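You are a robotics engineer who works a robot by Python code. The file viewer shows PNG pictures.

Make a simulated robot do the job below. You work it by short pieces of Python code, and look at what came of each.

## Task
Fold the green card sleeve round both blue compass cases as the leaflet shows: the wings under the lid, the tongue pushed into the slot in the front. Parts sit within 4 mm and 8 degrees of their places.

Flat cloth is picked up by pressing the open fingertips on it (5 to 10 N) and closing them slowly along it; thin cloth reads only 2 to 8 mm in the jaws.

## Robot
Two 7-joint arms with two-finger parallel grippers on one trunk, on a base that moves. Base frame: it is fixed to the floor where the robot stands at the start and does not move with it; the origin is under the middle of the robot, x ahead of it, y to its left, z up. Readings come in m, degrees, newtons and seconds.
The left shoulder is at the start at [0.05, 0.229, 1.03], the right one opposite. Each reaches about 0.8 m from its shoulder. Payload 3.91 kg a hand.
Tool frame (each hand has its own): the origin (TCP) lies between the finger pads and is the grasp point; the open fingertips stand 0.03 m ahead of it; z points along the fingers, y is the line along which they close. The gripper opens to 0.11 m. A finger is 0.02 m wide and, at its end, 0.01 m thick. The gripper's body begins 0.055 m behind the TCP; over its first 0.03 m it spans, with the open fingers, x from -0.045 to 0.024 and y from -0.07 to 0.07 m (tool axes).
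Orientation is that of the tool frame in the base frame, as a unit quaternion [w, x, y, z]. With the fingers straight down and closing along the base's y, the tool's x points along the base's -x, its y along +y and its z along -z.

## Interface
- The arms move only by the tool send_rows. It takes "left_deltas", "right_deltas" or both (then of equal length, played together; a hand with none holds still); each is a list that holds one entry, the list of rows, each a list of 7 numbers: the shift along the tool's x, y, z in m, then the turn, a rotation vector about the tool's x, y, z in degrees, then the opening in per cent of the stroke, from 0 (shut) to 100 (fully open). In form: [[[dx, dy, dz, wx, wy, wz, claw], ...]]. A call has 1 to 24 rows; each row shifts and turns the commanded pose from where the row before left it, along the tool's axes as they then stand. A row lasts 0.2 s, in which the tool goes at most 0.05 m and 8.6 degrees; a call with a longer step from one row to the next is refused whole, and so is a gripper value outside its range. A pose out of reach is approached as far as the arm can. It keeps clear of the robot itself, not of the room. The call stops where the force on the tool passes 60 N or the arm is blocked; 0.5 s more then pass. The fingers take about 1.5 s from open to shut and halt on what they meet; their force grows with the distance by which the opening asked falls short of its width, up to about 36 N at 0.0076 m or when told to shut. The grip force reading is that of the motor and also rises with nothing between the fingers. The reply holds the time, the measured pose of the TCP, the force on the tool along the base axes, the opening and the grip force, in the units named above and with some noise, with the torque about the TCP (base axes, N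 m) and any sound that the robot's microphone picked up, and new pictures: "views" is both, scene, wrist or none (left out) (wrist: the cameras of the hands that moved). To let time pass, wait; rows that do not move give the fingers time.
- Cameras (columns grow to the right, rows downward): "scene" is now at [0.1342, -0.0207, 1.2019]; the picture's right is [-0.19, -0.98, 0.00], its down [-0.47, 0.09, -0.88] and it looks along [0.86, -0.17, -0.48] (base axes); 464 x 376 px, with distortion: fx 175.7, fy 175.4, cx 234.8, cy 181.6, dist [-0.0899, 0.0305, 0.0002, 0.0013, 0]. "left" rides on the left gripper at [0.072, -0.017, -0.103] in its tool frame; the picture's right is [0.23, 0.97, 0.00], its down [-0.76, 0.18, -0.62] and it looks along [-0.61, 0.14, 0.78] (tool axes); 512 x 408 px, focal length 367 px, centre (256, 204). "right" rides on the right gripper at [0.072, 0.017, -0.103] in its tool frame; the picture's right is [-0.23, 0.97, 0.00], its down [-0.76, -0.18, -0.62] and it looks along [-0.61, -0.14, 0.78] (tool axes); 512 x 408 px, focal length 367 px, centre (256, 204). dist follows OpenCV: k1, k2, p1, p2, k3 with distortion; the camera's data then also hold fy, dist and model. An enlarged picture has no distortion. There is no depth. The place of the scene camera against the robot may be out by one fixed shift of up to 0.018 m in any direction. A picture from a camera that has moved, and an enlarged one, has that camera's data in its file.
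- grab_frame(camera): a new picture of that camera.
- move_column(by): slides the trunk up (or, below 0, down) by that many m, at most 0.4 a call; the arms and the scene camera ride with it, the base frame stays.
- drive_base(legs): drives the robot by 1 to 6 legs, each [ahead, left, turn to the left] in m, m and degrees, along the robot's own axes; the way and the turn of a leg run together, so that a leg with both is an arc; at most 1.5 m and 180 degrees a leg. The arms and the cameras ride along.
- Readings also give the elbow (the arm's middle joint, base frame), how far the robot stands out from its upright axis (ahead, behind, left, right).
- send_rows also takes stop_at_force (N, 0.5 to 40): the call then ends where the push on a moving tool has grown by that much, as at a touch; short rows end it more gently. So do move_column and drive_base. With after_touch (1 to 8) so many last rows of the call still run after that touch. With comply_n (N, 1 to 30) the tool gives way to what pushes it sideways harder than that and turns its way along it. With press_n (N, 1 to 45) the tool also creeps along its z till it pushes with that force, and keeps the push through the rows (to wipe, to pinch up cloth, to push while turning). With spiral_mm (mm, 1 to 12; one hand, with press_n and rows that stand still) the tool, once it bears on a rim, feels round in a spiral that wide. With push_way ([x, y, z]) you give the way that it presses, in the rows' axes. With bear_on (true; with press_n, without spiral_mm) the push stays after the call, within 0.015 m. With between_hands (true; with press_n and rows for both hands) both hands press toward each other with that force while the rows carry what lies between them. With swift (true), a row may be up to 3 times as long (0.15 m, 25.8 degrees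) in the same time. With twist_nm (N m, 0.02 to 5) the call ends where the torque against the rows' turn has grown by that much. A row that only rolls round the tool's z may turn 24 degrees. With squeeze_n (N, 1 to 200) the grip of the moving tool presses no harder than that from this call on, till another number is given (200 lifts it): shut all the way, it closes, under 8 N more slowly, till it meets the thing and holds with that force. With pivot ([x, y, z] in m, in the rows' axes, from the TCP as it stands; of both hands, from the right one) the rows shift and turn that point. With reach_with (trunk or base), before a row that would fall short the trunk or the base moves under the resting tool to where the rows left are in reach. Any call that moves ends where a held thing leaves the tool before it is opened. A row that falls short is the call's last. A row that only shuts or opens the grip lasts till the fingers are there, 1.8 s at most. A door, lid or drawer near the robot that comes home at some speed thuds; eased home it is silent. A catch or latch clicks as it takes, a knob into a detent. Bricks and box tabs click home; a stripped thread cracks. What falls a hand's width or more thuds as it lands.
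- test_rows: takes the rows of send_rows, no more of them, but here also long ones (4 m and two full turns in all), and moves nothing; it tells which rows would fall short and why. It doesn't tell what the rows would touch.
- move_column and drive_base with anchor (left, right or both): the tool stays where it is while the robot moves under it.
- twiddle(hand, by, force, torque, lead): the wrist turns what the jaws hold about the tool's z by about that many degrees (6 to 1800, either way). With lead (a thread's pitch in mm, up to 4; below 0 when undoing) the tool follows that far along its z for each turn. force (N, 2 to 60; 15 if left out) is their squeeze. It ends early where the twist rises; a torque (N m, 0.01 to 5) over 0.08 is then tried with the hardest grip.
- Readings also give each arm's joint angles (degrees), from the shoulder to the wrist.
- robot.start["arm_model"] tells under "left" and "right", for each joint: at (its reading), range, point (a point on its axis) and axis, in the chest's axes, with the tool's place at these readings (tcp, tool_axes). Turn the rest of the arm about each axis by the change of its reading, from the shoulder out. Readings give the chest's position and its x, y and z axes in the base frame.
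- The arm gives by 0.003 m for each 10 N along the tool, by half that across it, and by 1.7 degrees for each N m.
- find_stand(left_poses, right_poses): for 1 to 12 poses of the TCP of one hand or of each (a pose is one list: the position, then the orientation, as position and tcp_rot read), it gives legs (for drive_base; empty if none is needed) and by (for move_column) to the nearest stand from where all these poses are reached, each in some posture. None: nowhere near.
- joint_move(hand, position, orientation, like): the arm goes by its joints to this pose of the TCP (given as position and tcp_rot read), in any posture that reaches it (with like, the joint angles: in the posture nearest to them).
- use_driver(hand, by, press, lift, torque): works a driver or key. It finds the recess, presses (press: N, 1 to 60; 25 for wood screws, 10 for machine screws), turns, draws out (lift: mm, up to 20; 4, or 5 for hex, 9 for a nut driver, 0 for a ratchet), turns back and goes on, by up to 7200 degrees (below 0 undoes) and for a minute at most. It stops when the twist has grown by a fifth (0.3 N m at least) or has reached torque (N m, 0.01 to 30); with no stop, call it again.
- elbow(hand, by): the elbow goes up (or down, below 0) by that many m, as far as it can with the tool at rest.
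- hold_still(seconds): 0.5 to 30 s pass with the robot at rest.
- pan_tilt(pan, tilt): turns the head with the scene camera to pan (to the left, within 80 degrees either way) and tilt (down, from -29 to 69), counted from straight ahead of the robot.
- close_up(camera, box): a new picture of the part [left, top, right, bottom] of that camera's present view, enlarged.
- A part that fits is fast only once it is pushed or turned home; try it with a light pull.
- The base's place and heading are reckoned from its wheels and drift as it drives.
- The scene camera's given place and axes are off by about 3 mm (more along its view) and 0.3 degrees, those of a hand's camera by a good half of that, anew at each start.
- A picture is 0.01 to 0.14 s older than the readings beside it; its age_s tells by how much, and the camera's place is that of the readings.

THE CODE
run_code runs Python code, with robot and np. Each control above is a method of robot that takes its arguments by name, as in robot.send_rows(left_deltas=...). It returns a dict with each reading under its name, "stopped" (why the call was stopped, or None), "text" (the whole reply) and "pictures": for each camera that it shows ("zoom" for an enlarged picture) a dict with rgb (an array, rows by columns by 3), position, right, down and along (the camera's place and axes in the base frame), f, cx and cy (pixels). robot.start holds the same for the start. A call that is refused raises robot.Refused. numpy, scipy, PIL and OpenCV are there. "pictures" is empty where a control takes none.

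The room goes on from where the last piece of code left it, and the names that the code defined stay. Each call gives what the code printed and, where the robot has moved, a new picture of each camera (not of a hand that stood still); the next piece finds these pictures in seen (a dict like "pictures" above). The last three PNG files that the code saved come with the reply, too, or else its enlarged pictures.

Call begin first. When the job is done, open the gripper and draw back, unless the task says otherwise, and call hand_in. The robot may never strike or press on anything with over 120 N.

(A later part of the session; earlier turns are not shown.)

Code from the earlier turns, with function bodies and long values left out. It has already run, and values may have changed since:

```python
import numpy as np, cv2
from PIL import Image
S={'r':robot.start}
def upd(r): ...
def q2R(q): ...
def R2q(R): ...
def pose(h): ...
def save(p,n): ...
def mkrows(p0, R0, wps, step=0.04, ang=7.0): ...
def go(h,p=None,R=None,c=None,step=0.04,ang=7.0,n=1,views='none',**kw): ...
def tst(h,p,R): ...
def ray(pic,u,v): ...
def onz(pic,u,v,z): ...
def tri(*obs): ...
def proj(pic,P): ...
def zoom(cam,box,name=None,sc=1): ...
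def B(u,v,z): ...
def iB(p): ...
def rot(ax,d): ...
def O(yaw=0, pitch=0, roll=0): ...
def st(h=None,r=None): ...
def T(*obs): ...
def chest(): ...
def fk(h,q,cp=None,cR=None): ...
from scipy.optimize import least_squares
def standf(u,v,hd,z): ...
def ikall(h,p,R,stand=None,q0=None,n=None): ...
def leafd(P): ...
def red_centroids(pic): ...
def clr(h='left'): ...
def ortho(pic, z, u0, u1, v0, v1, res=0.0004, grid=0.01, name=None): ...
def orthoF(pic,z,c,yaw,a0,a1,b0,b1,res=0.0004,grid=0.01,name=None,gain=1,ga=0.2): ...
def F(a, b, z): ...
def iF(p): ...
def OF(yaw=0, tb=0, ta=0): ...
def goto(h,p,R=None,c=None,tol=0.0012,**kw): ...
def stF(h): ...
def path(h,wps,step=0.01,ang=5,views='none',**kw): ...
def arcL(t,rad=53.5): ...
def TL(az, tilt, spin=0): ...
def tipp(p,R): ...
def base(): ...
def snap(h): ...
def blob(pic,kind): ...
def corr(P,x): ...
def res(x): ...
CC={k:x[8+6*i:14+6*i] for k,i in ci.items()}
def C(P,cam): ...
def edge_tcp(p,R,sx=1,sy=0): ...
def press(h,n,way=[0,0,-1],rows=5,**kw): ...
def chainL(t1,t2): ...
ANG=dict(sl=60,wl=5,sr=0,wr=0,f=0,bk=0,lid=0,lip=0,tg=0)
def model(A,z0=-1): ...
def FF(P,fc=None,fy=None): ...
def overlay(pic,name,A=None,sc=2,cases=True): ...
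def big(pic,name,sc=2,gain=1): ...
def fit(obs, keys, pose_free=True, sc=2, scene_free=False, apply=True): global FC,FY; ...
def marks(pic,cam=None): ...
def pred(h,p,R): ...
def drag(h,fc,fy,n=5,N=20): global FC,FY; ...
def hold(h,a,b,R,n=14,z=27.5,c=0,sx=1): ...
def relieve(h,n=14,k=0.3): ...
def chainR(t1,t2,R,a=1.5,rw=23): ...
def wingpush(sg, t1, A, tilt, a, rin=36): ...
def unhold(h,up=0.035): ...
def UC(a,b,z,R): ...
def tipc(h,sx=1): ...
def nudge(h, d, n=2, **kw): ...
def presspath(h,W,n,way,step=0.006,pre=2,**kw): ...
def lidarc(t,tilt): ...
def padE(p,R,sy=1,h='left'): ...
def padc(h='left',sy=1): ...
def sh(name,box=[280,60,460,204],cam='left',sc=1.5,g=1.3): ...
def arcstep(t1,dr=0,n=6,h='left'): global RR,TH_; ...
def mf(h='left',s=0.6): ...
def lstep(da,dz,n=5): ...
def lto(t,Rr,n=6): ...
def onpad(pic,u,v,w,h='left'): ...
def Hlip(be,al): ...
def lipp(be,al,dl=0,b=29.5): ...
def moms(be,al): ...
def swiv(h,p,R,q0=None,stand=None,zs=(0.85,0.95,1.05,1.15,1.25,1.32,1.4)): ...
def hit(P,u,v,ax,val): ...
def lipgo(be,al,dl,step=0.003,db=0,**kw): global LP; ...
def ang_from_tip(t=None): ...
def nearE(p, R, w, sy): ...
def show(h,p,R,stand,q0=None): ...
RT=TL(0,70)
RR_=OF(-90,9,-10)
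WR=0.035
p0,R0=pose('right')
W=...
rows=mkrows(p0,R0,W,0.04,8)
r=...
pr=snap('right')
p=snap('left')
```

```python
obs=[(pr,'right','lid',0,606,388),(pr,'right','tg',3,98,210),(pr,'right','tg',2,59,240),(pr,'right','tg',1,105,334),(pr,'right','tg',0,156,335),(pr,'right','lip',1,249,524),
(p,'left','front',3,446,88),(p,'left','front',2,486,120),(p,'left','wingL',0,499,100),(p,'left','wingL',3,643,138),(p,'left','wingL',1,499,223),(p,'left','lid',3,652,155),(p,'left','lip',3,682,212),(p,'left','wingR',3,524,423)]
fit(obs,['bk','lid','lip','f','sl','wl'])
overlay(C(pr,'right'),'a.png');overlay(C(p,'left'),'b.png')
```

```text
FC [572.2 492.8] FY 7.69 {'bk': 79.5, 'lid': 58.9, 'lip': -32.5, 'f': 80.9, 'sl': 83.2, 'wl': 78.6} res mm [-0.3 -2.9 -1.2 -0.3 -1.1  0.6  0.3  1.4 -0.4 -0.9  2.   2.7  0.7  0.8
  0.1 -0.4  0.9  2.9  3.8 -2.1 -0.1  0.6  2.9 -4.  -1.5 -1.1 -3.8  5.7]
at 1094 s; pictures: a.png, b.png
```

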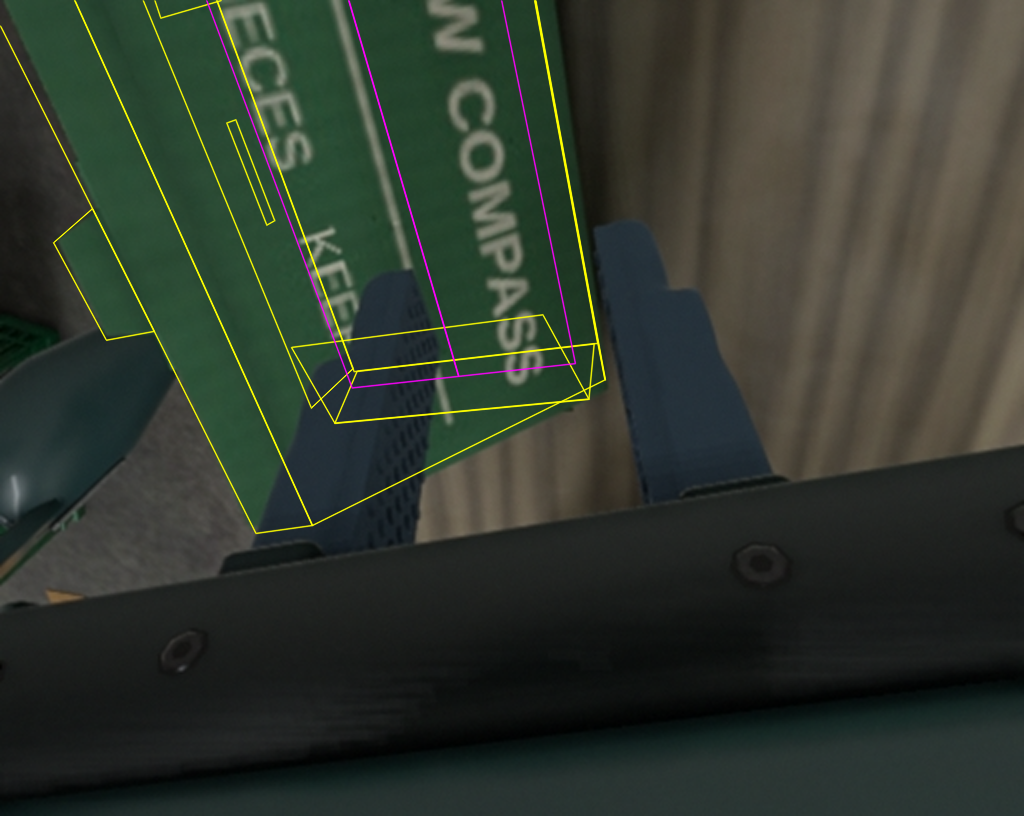

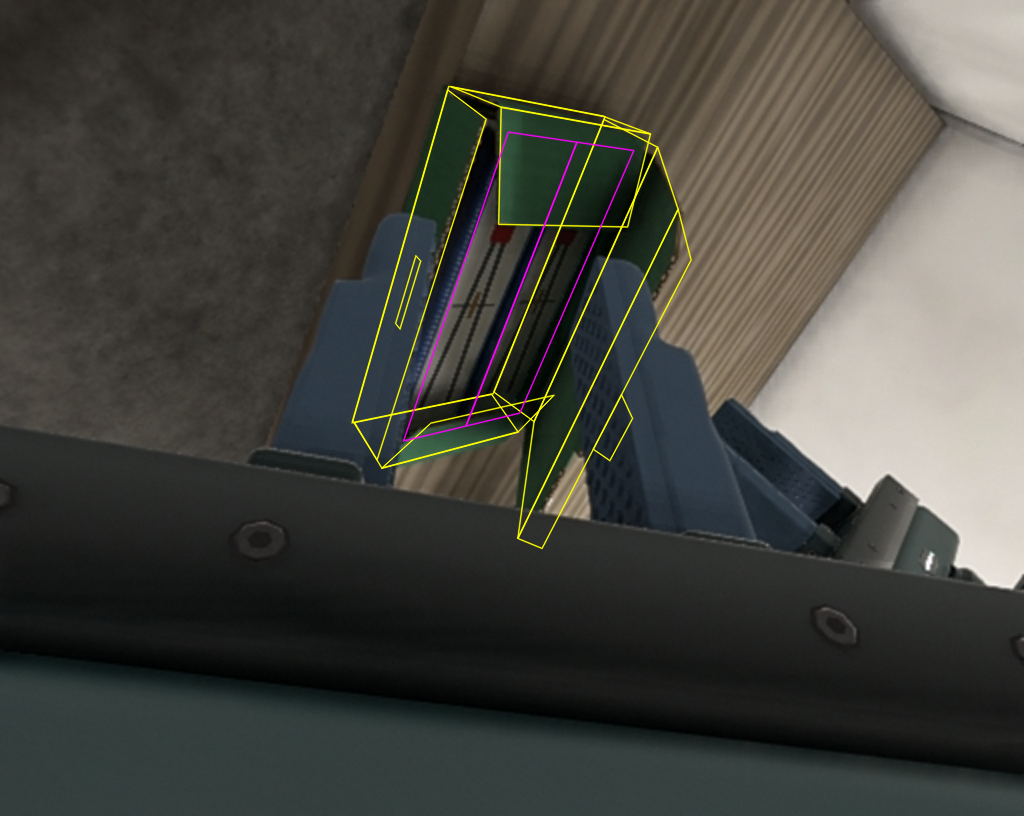

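```python
ANG.update(bk=67.1,lid=70.9,lip=-4.5,tg=0,f=84.1,sl=80,wl=80,sr=76.6,wr=81.9)
FC=np.array([0.566,0.4906]);FY=5.92
def fit2(obs,keys=(),dz=True,sc=2):
    def f(x):
        A=dict(ANG);A.update({k:x[4+i] for i,k in enumerate(keys)});M=model(A);o=[]
        for pic,cam,k,i,u,v in obs:
            P=corr(pic,CC[cam]);Pm=(M[k][i] if isinstance(k,str) else np.array(k,float))+[0,0,x[3]]
            W=FF(Pm,x[:2]/1000,x[2]);d=(W-P['position'])@P['along']
            o+=list((proj(P,W)[0]-np.array([u,v])/sc)*d/P['f']*1000)
        return np.r_[o,x[3]*(0.01 if dz else 100),(x[4:]-x0[4:])*0.01]
    x0=np.r_[FC*1000,FY,0,[ANG[k] for k in keys]];s=least_squares(f,x0,x_scale='jac')
    print(s.x[:4].round(2),{k:round(float(s.x[4+i]),1) for i,k in enumerate(keys)},'res',s.fun[:2*len(obs)].round(1));return s.x
for dz in (False,True):
    fit2([o for o in obs if o[1]=='right'],dz=dz);fit2([o for o in obs if o[1]=='left'],['sl','wl'],dz=dz)
overlay(C(pr,'right'),'a.png');overlay(C(p,'left'),'b.png');print(CC)
```

```text
[568.37 489.56   5.73  -0.  ] {} res [ 0.5  0.3  0.8  0.3 -0.8  0.5 -0.6  0.1  0.2 -1.3 -0.2  0.5]
[571.4  492.31   8.23  -0.  ] {'sl': 82.1, 'wl': 77.9} res [-0.8  1.5  0.1  0.7 -0.5  2.9  3.  -3.  -0.2  0.9  4.5 -4.7  0.3 -1.1
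 -3.6  5.6]
[567.66 489.22   5.86  -0.86] {} res [ 0.1 -0.   0.9  0.4 -0.7  0.6 -0.5  0.1  0.3 -1.3 -0.1  0.2]
[580.81 490.49   7.84  -8.24] {'sl': 81.6, 'wl': 79.1} res [ 0.9  2.5  1.1  1.1  0.5  3.4  1.3 -2.4  0.1 -0.6  2.5 -4.  -2.  -1.9
 -4.3  1.8]
{'left': array([ 0.000535  ,  0.00178929,  0.00135815,  0.00204639,  0.00446859,
       -0.00379499]), 'right': array([-0.00081951, -0.00192022,  0.00265751, -0.00140078,  0.00790169,
       -0.00083983]), 'scene': array([-0.00208399,  0.00178475, -0.00178129,  0.00376128, -0.00925044,
       -0.00669866])}
at 1094 s; pictures: a.png, b.png
```

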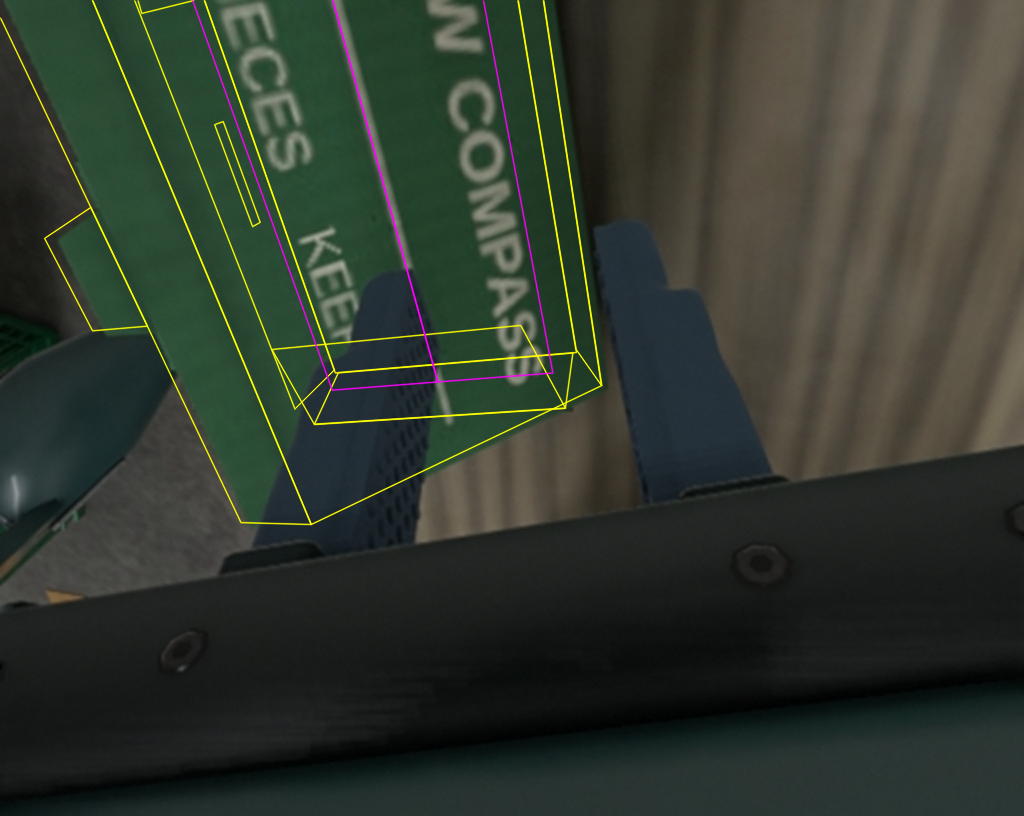

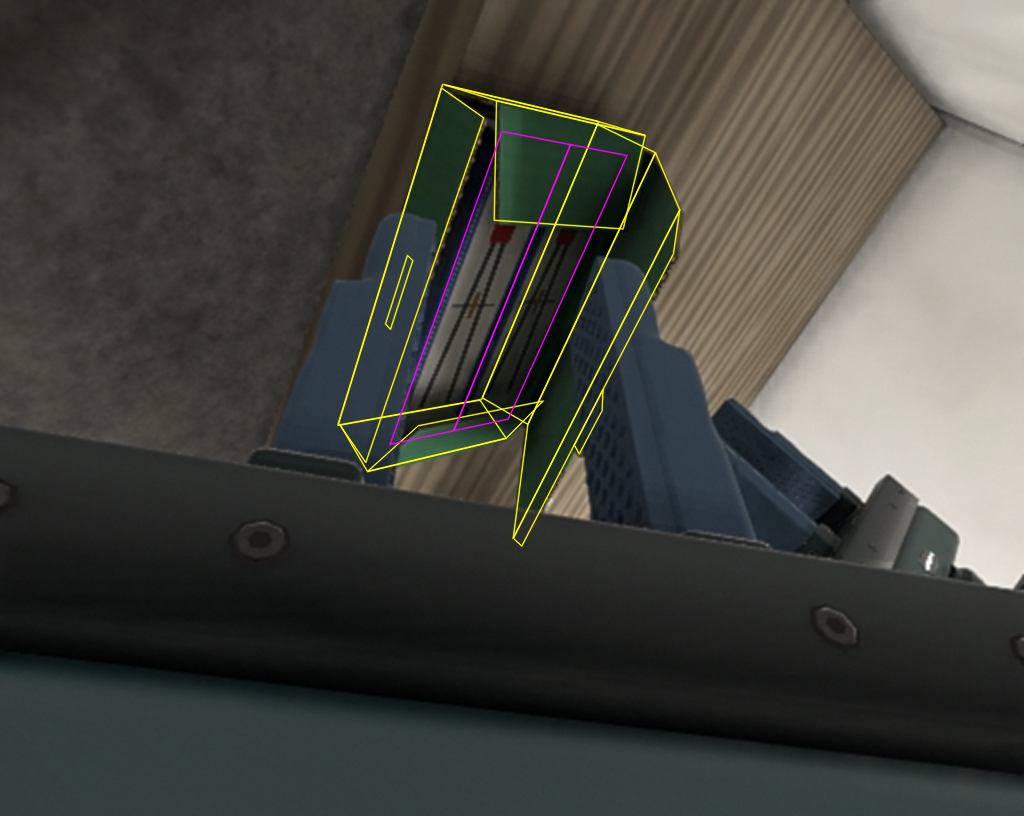

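```python
FC=np.array([0.5684,0.4896]);FY=5.73
RR_=OF(-90,9,-10)
def rpad(): 
    p,R=pose('right');return iF(p+R[:,2]*0.03-R[:,1]*S['r']['right_grip_width']/2).round(1)
go('right',nearE(F(44,-8,72),RR_,WR,-1),RR_,step=0.012);print(rpad());clr('right')
for z in (58,48,41):
    r=go('right',nearE(F(43,-8,z),RR_,WR,-1),RR_,step=0.002,stop_at_force=8);print(rpad(),mf('right'))
    if r['stopped']: break
clr('right')
pr=snap('right');big(pr,'a.png',2,1.3);z=zoom('left',[170,20,400,270]);big(z,'b.png',2,1.5);z3=zoom('scene',[195,140,295,230]);big(z3,'c.png',2,1.4)
```

```text
right p [0.6366 0.4842 0.8983] z [-0.189  0.133 -0.973] y [ 0.977  0.126 -0.172] F [0.9 0.3 0.6] w 0.0349 gf 0.1 el [0.6  0.17 1.12] j [ 79  -5 -88  40 -87  78 -18] stop None t 1096.0
[44.9 -8.1 70.9]
leaf clearance 0.11 max v 0.467
right p [0.6337 0.4837 0.8875] z [-0.19   0.134 -0.973] y [ 0.977  0.126 -0.174] F [-0.8  0.2  2.4] w 0.0351 gf 0.1 el [0.6  0.17 1.12] j [ 78  -5 -89  40 -87  76 -18] stop None t 1097.8
[41.8 -8.4 60.2] [0.13 0.12 1.8 ]
right p [0.6355 0.4849 0.8752] z [-0.186  0.141 -0.972] y [ 0.978  0.124 -0.169] F [ 0.1 -0.2  2.8] w 0.0349 gf 0.1 el [0.6  0.17 1.11] j [ 76  -5 -89  38 -88  75 -20] stop None t 1100.3
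[43.9 -7.1 47.8] [-0.34  0.72  2.56]
right p [0.6343 0.4844 0.8705] z [-0.186  0.141 -0.972] y [ 0.978  0.124 -0.169] F [-1.1  0.6  2.7] w 0.0353 gf 0.8 el [0.6  0.17 1.11] j [ 76  -6 -89  38 -88  75 -20] stop None t 1102.0
[42.6 -7.4 43.1] [-1.07  0.08  2.51]
leaf clearance 0.104 max v 0.465
at 1103 s; pictures: scene, right, a.png, b.png, c.png
```

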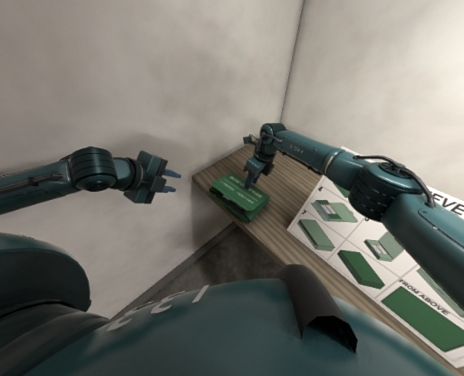

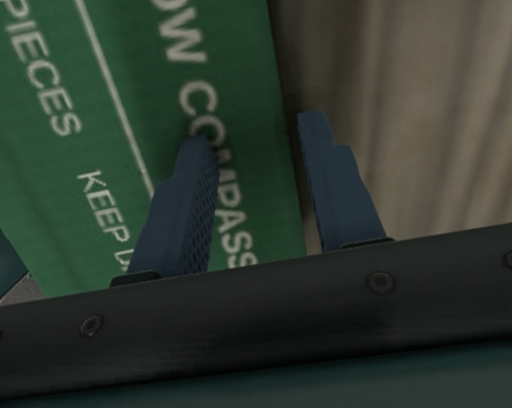

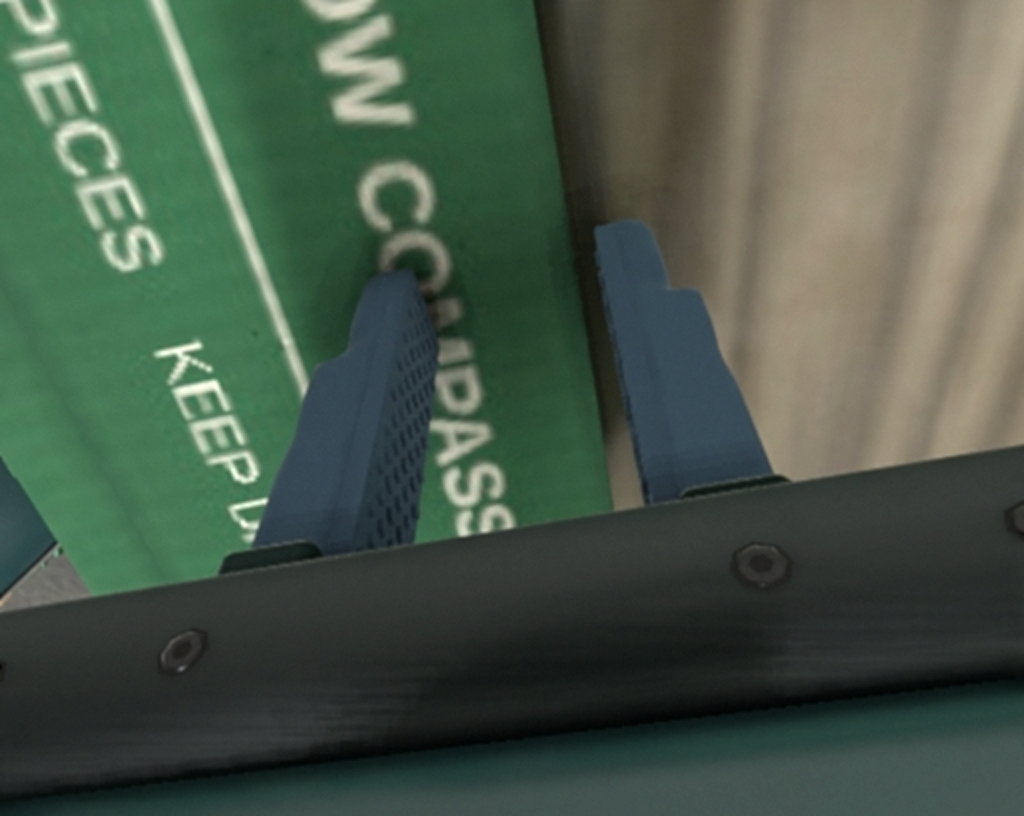

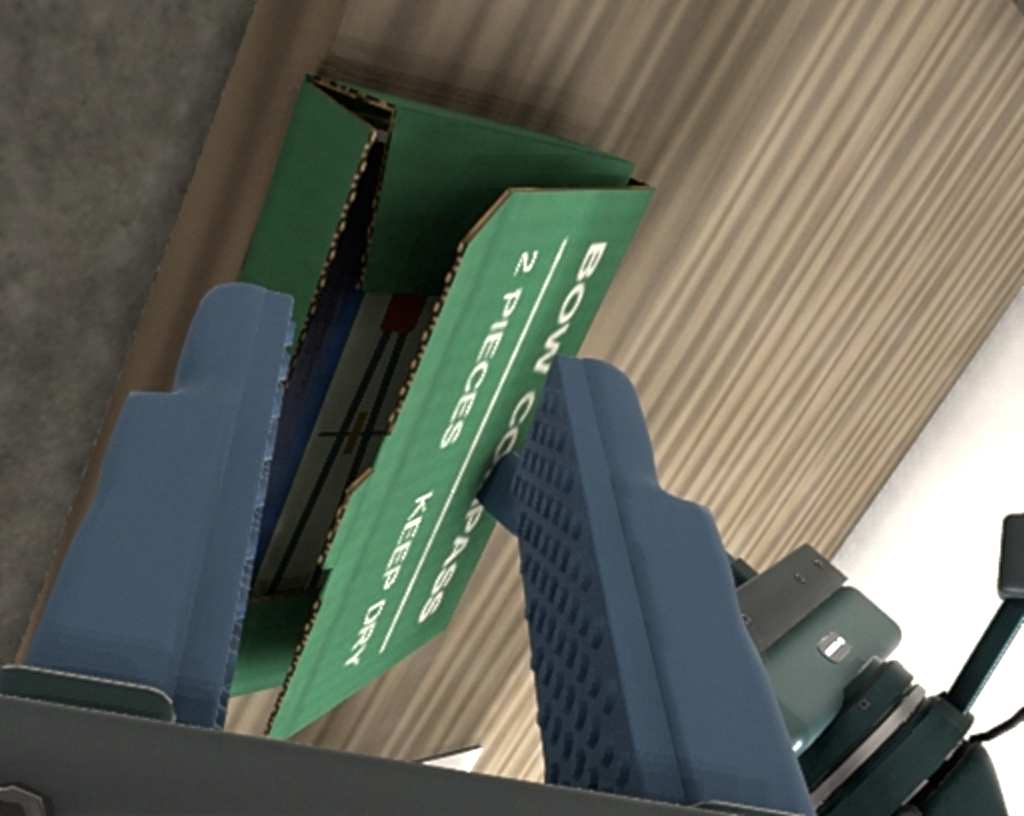

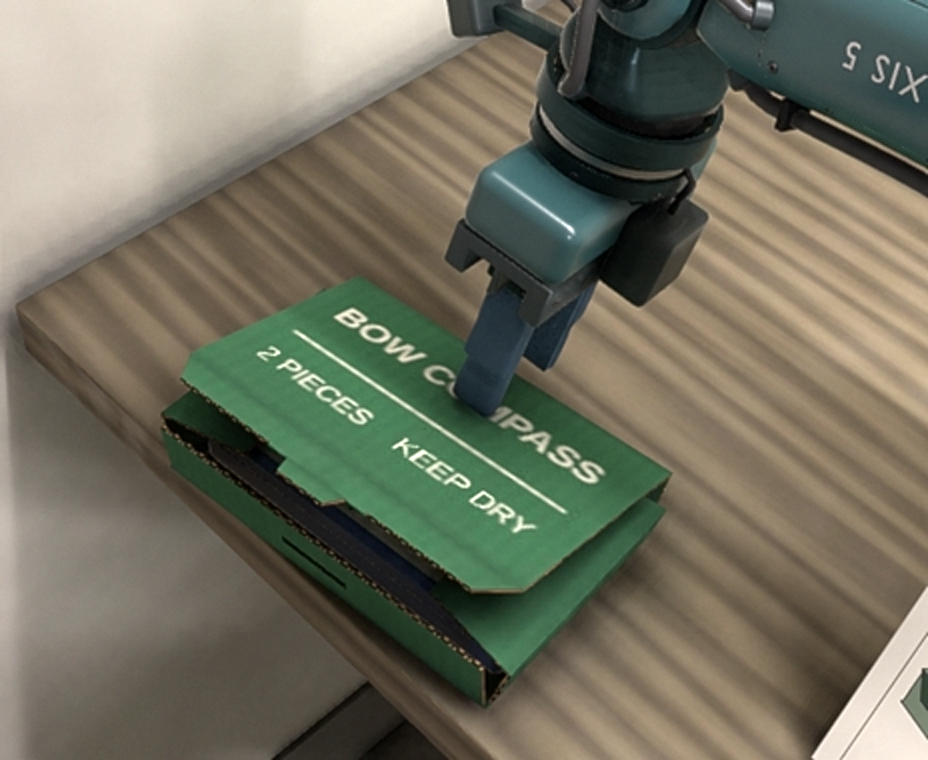

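```python
zA=zoom('left',[200,30,350,150])
for d in ([-6,0,0],[-6,0,-1]):
    nudge('right',d,n=6,stop_at_force=6);print(rpad(),mf('right'))
zB=zoom('left',[200,30,350,150])
Image.fromarray(np.clip(cv2.resize(np.concatenate([zA['rgb'][:300],zB['rgb'][:300]],0),None,fx=2,fy=2,interpolation=cv2.INTER_CUBIC)*1.5,0,255).astype(np.uint8)).save('a.png')
z3=zoom('scene',[195,140,295,230]);big(z3,'c.png',2,1.4)
```

```text
[37.5 -8.9 41. ] [0.01 0.35 1.66]
[31.6 -8.5 39.5] [ 0.67 -0.01  1.69]
at 1107 s; pictures: scene, right, a.png, c.png
```

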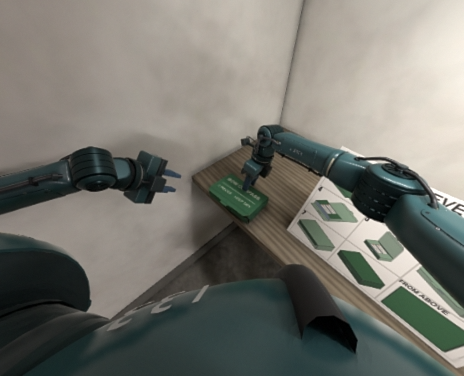

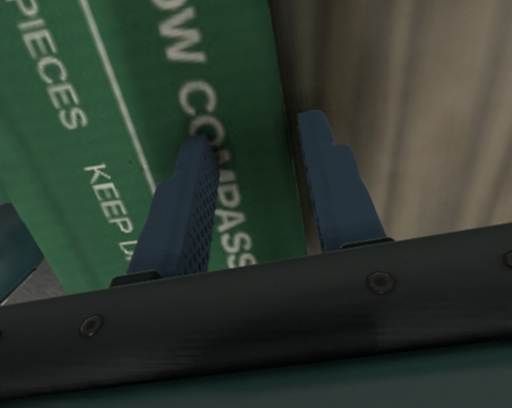

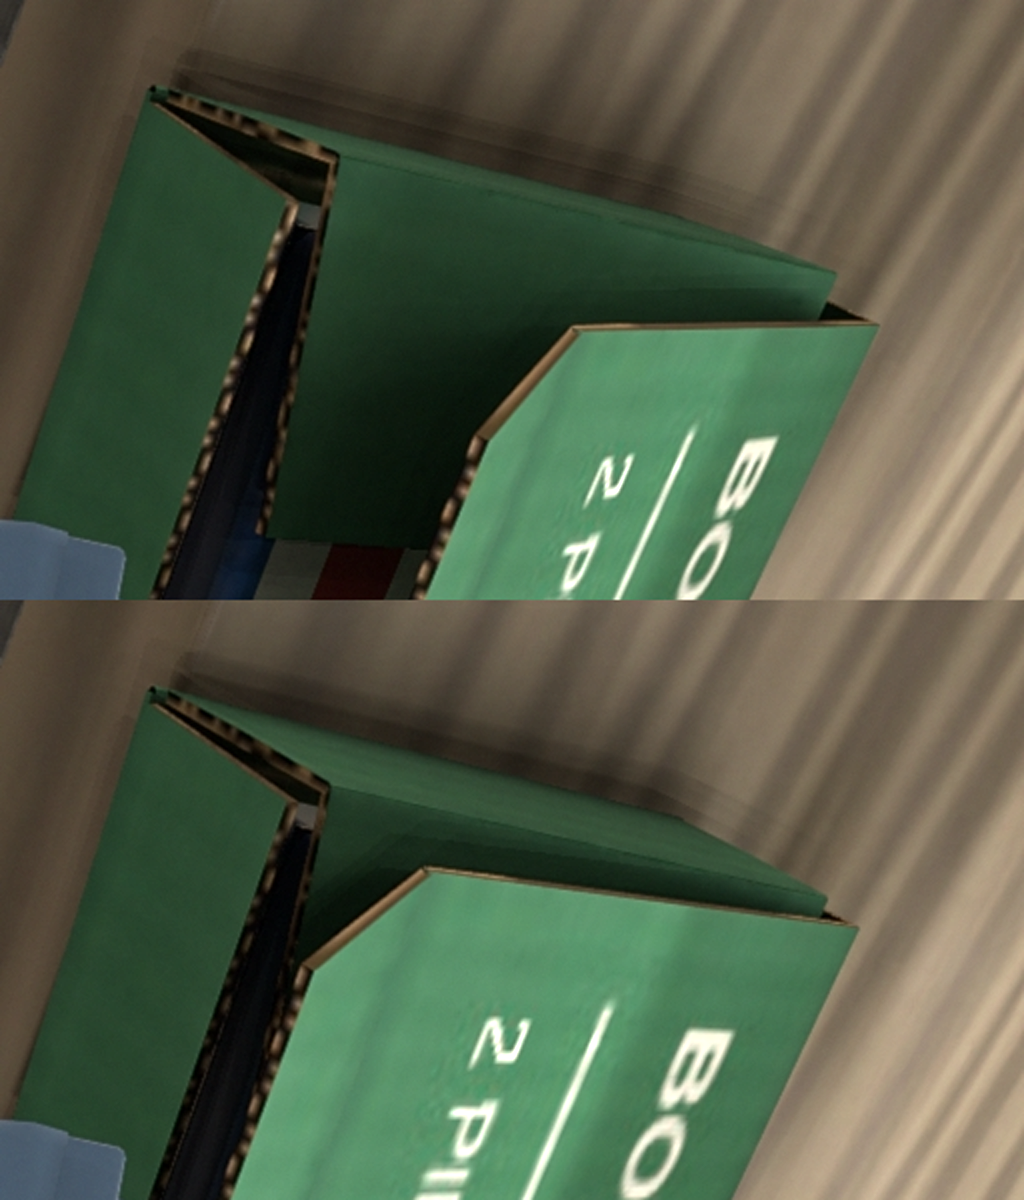

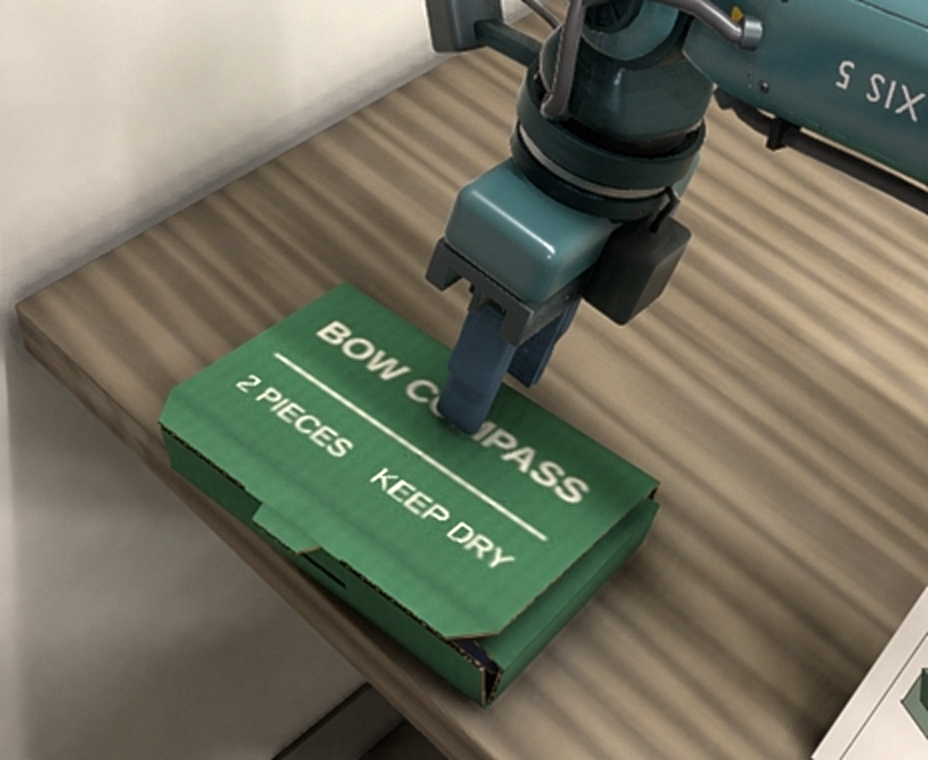

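```python
def cmp2(zA,zB,name,rows=300,g=1.5):
    Image.fromarray(np.clip(cv2.resize(np.concatenate([zA['rgb'][:rows],zB['rgb'][:rows]],0),None,fx=2,fy=2,interpolation=cv2.INTER_CUBIC)*g,0,255).astype(np.uint8)).save(name)
for d in ([-3,0,-1],[-3,0,-1]):
    nudge('right',d,n=5,stop_at_force=6);print(rpad(),mf('right'))
zC=zoom('left',[200,30,350,150]);cmp2(zB,zC,'a.png')
z3=zoom('scene',[195,140,295,230]);big(z3,'c.png',2,1.4)
```

```text
[27.6 -7.4 39.7] [0.81 0.16 1.25]
[23.9 -7.7 37.6] [0.17 0.69 0.55]
at 1111 s; pictures: scene, right, a.png, c.png
```

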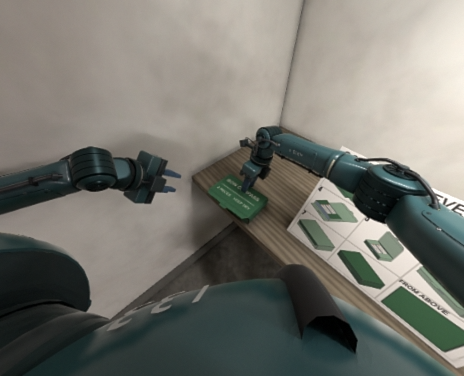

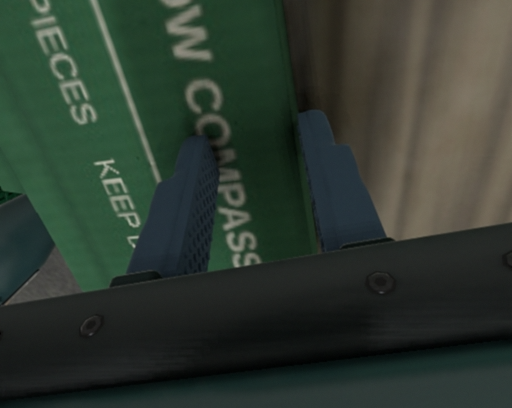

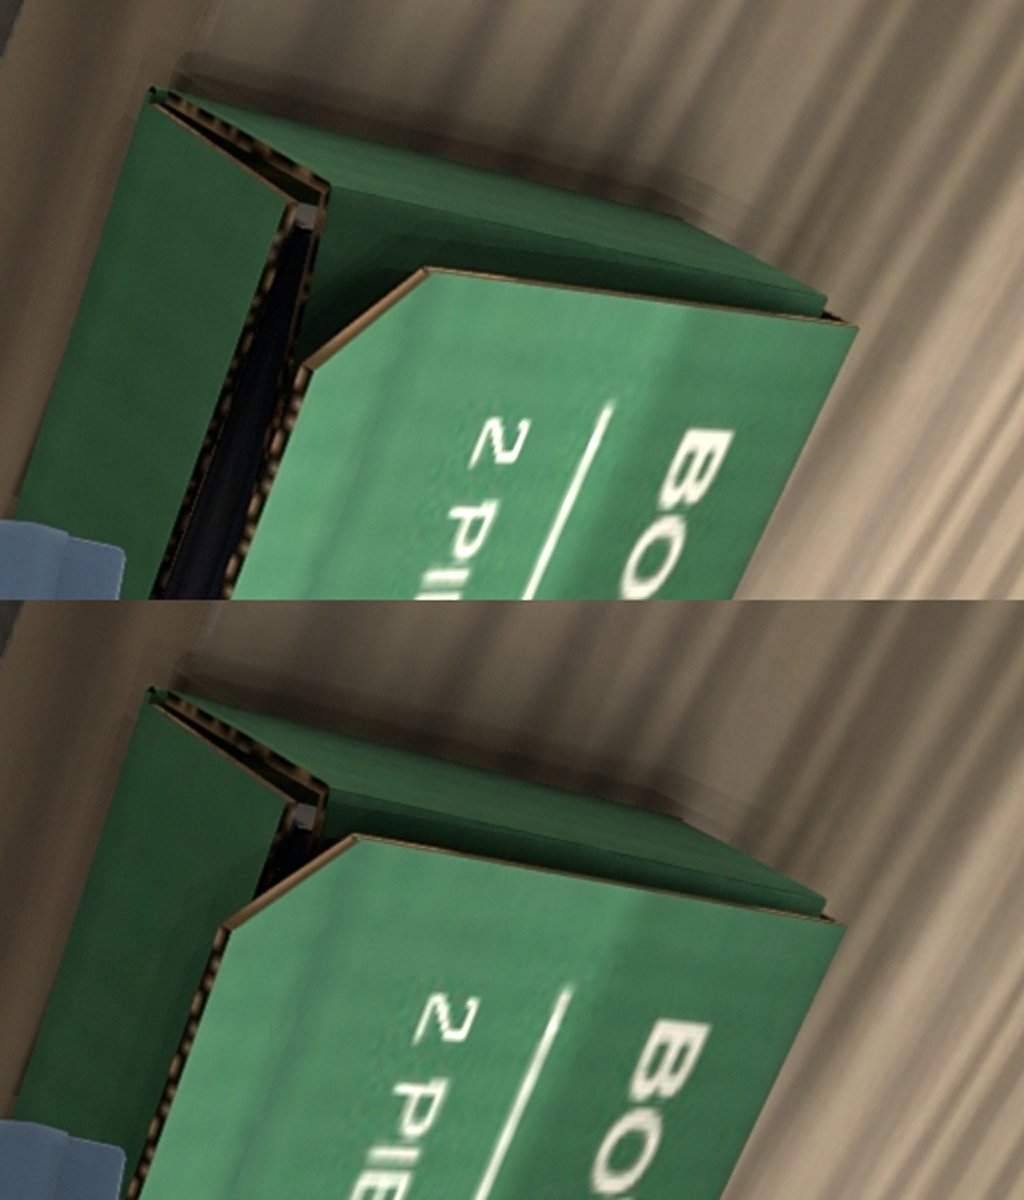

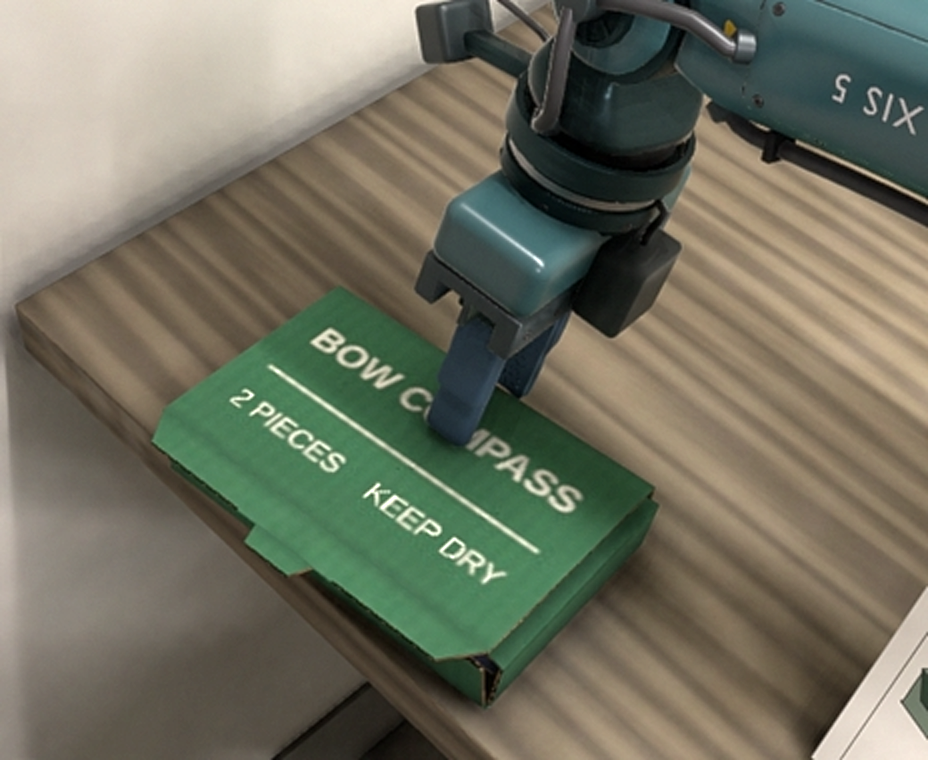

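```python
for d in ([-2,0,-0.5],[-1.5,0,-0.7]):
    nudge('right',d,n=4,stop_at_force=6);print(rpad(),mf('right',1.0))
zD=zoom('left',[200,30,350,150]);cmp2(zC,zD,'a.png')
z3=zoom('scene',[195,140,295,230]);big(z3,'c.png',2,1.4)
pr=snap('right');big(pr,'b.png',2,1.3)
```

```text
[23.3 -7.9 36.7] [ 0.26 -0.63  1.15]
[20.8 -7.4 37. ] [0.43 0.82 0.88]
at 1116 s; pictures: scene, right, a.png, c.png, b.png
```

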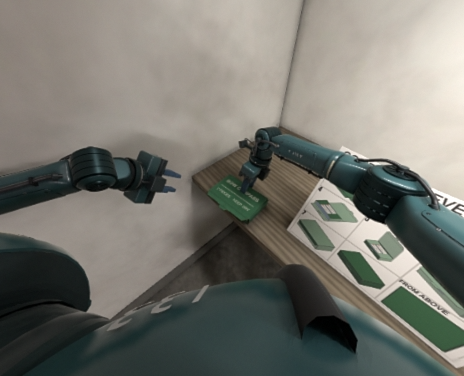

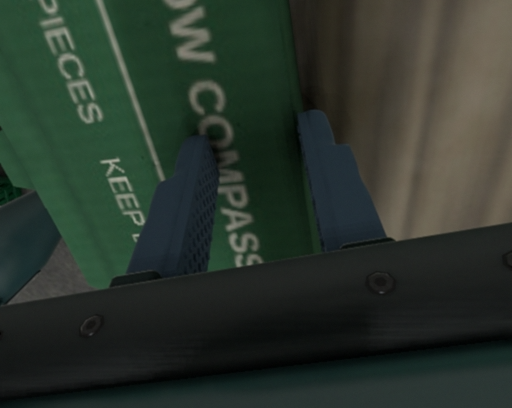

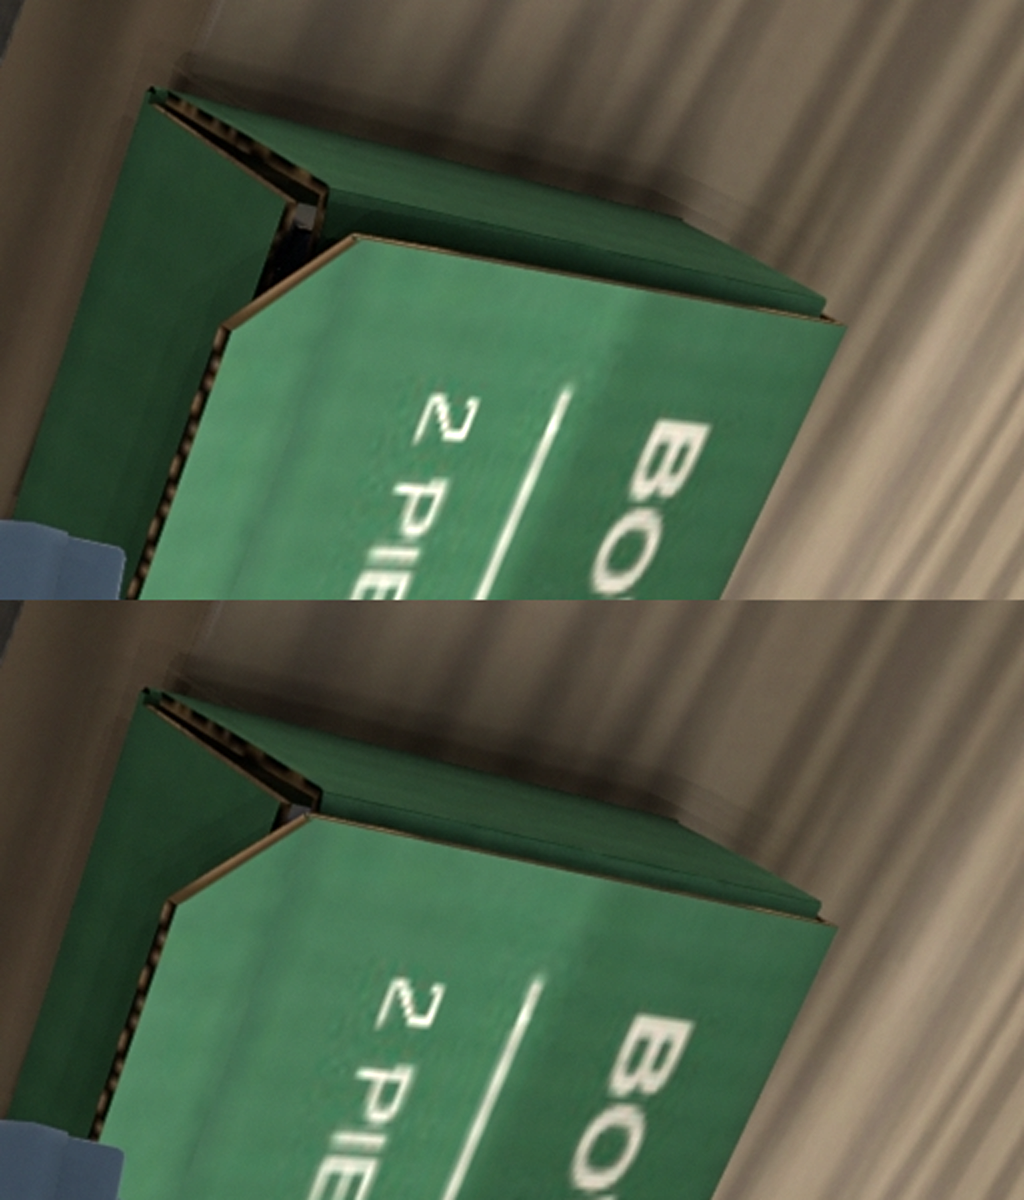

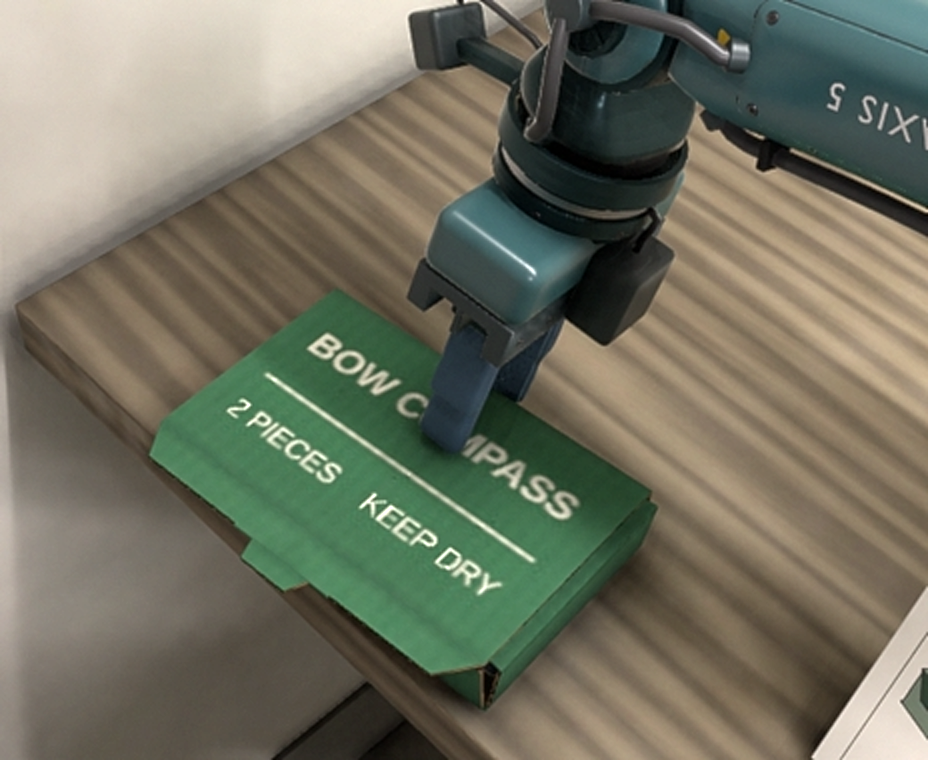

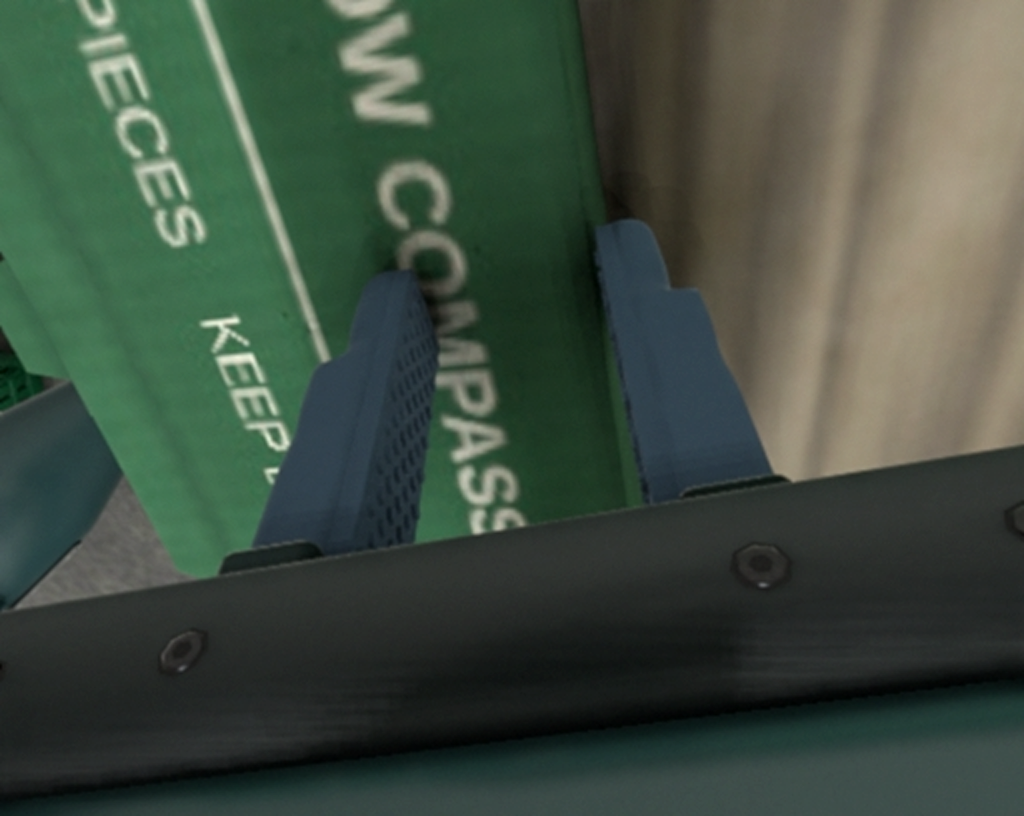

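```python
press('right',8,rows=8);print(rpad(),mf('right',1.0))
zE=zoom('left',[200,30,350,150]);cmp2(zD,zE,'a.png')
go('left',c=0)
RT=TL(0,70)
p0,R0=pose('left');stF('left')
W=[(F(-190,50,120),TL(3,60,45) if np.trace(TL(3,60,45).T@R0)>np.trace(TL(3,60,-45).T@R0) else TL(3,60,-45),0),(UC(-135,0,40,RT),RT,0)]
print(robot.test_rows(left_deltas=[mkrows(p0,R0,W,0.05,12)])['text'])
for w in W: swiv('left',w[0],w[1],zs=(0.95,1.0,1.05,1.1))
```

```text
right F-frame [ 44.1 -10.8  62.6] z [-0.177  0.161 -0.971] y [ 0.984  0.029 -0.174] force [ 1.  -1.   6.8] w 0.0351 gf 0.2 None []
[21.6 -6.5 36.5] [ 0.7  -0.78  8.09]
left p [0.3765 0.5612 0.9861] z [ 0.63   0.174 -0.757] y [0.728 0.208 0.654] F [-0.2  0.6 -1.1] w 0.0 gf 27.6 el [-0.04  0.6   1.12] j [  6  80 -16 141  52 -58 -50] stop None t 1119.2
left F-frame [-183.8   90.4  184.9] z [ 0.644  0.11  -0.757] y [0.745 0.134 0.654] force [-0.1  0.6 -1.1] w 0.0 gf 27.6 None []
every row is in reach
   (0.95, 0.0, [-0.07, 0.416, 0.95], [-30, 34, 8, 139, 41, -46, -51])
   (1.0, 0.0, [-0.088, 0.477, 1.0], [-31, 49, 3, 139, 31, -37, -32])
   (1.05, 0.0, [-0.085, 0.527, 1.05], [-31, 63, -3, 139, 16, -31, -9])
   (1.1, 0.0, [-0.068, 0.569, 1.1], [-26, 75, -13, 139, -2, -29, 17])
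   (0.95, 0.0, [-0.07, 0.417, 0.95], [-29, 35, -13, 125, 23, -15, -1])
   (1.0, 0.0, [-0.054, 0.517, 1.0], [-17, 55, -35, 125, -42, -20, 78])
   (1.05, 0.0, [-0.004, 0.587, 1.05], [16, 67, -74, 125, -57, -35, 106])
   (1.1, 0.2, [-0.003, 0.588, 1.052], [17, 67, -76, 125, -57, -36, 106])
at 1119 s; pictures: scene, left, a.png
```

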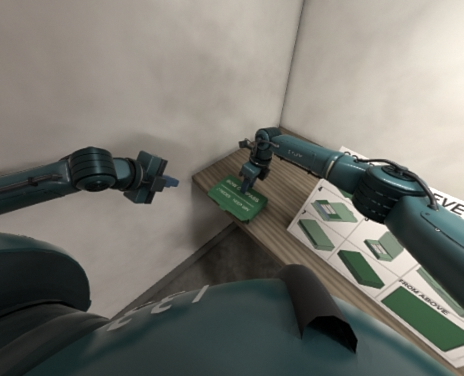

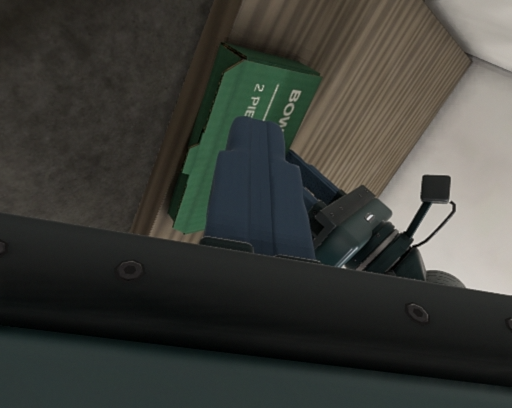

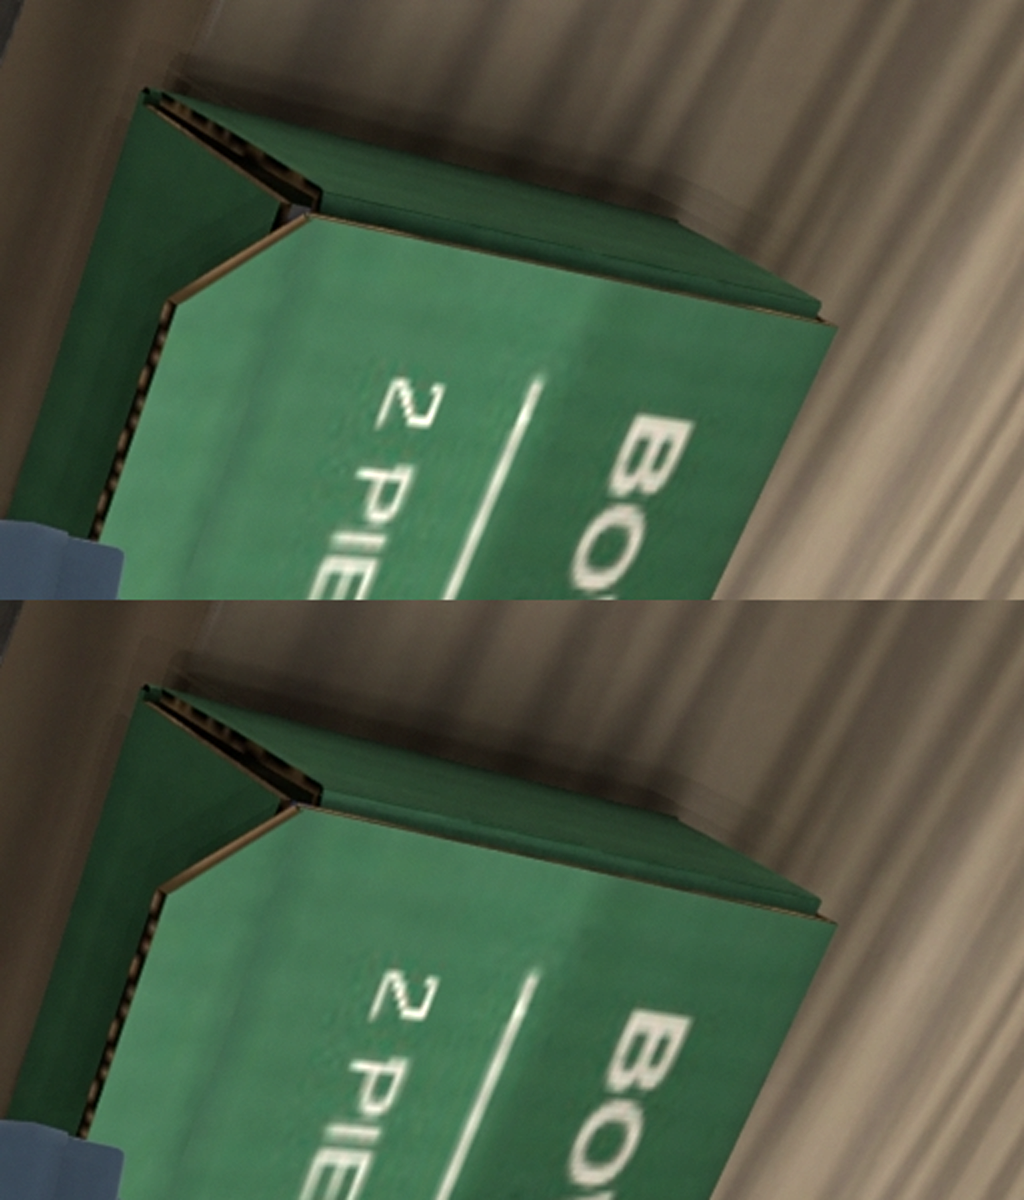

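```python
ANG.update(bk=88,lid=92,lip=-4,tg=0,sl=86,wl=94,sr=85,wr=95)
obs=[(zE,'left','front',3,147,93),(zE,'left','sideL',1,321,190),(zE,'left','sideL',2,818,303),(zE,'left','sideL',3,678,218),(zE,'left','lid',3,834,322),(zE,'left','lip',3,296,204),(zE,'left','lip',2,162,291),(zE,'left','front',2,283,201)]
x=fit2(obs,['bk','lid','lip','f','sl'],dz=False)
z=zoom('left',[205,35,265,83]);big(z,'a.png',2,1.8)
z=zoom('left',[285,50,335,90]);big(z,'b.png',2,1.8)
z3=zoom('scene',[228,180,278,225]);big(z3,'c.png',2,1.6)
```

```text
[566.42 489.51   5.41   0.  ] {'bk': 90.3, 'lid': 90.2, 'lip': -8.0, 'f': 81.9, 'sl': 90.1} res [ 0.2  0.7  0.1  0.1  0.4  0.1 -1.  -0.2 -0.1 -0.2  0.1 -0.2  0.  -0.1
  0.1 -0.4]
at 1119 s; pictures: a.png, b.png, c.png
```

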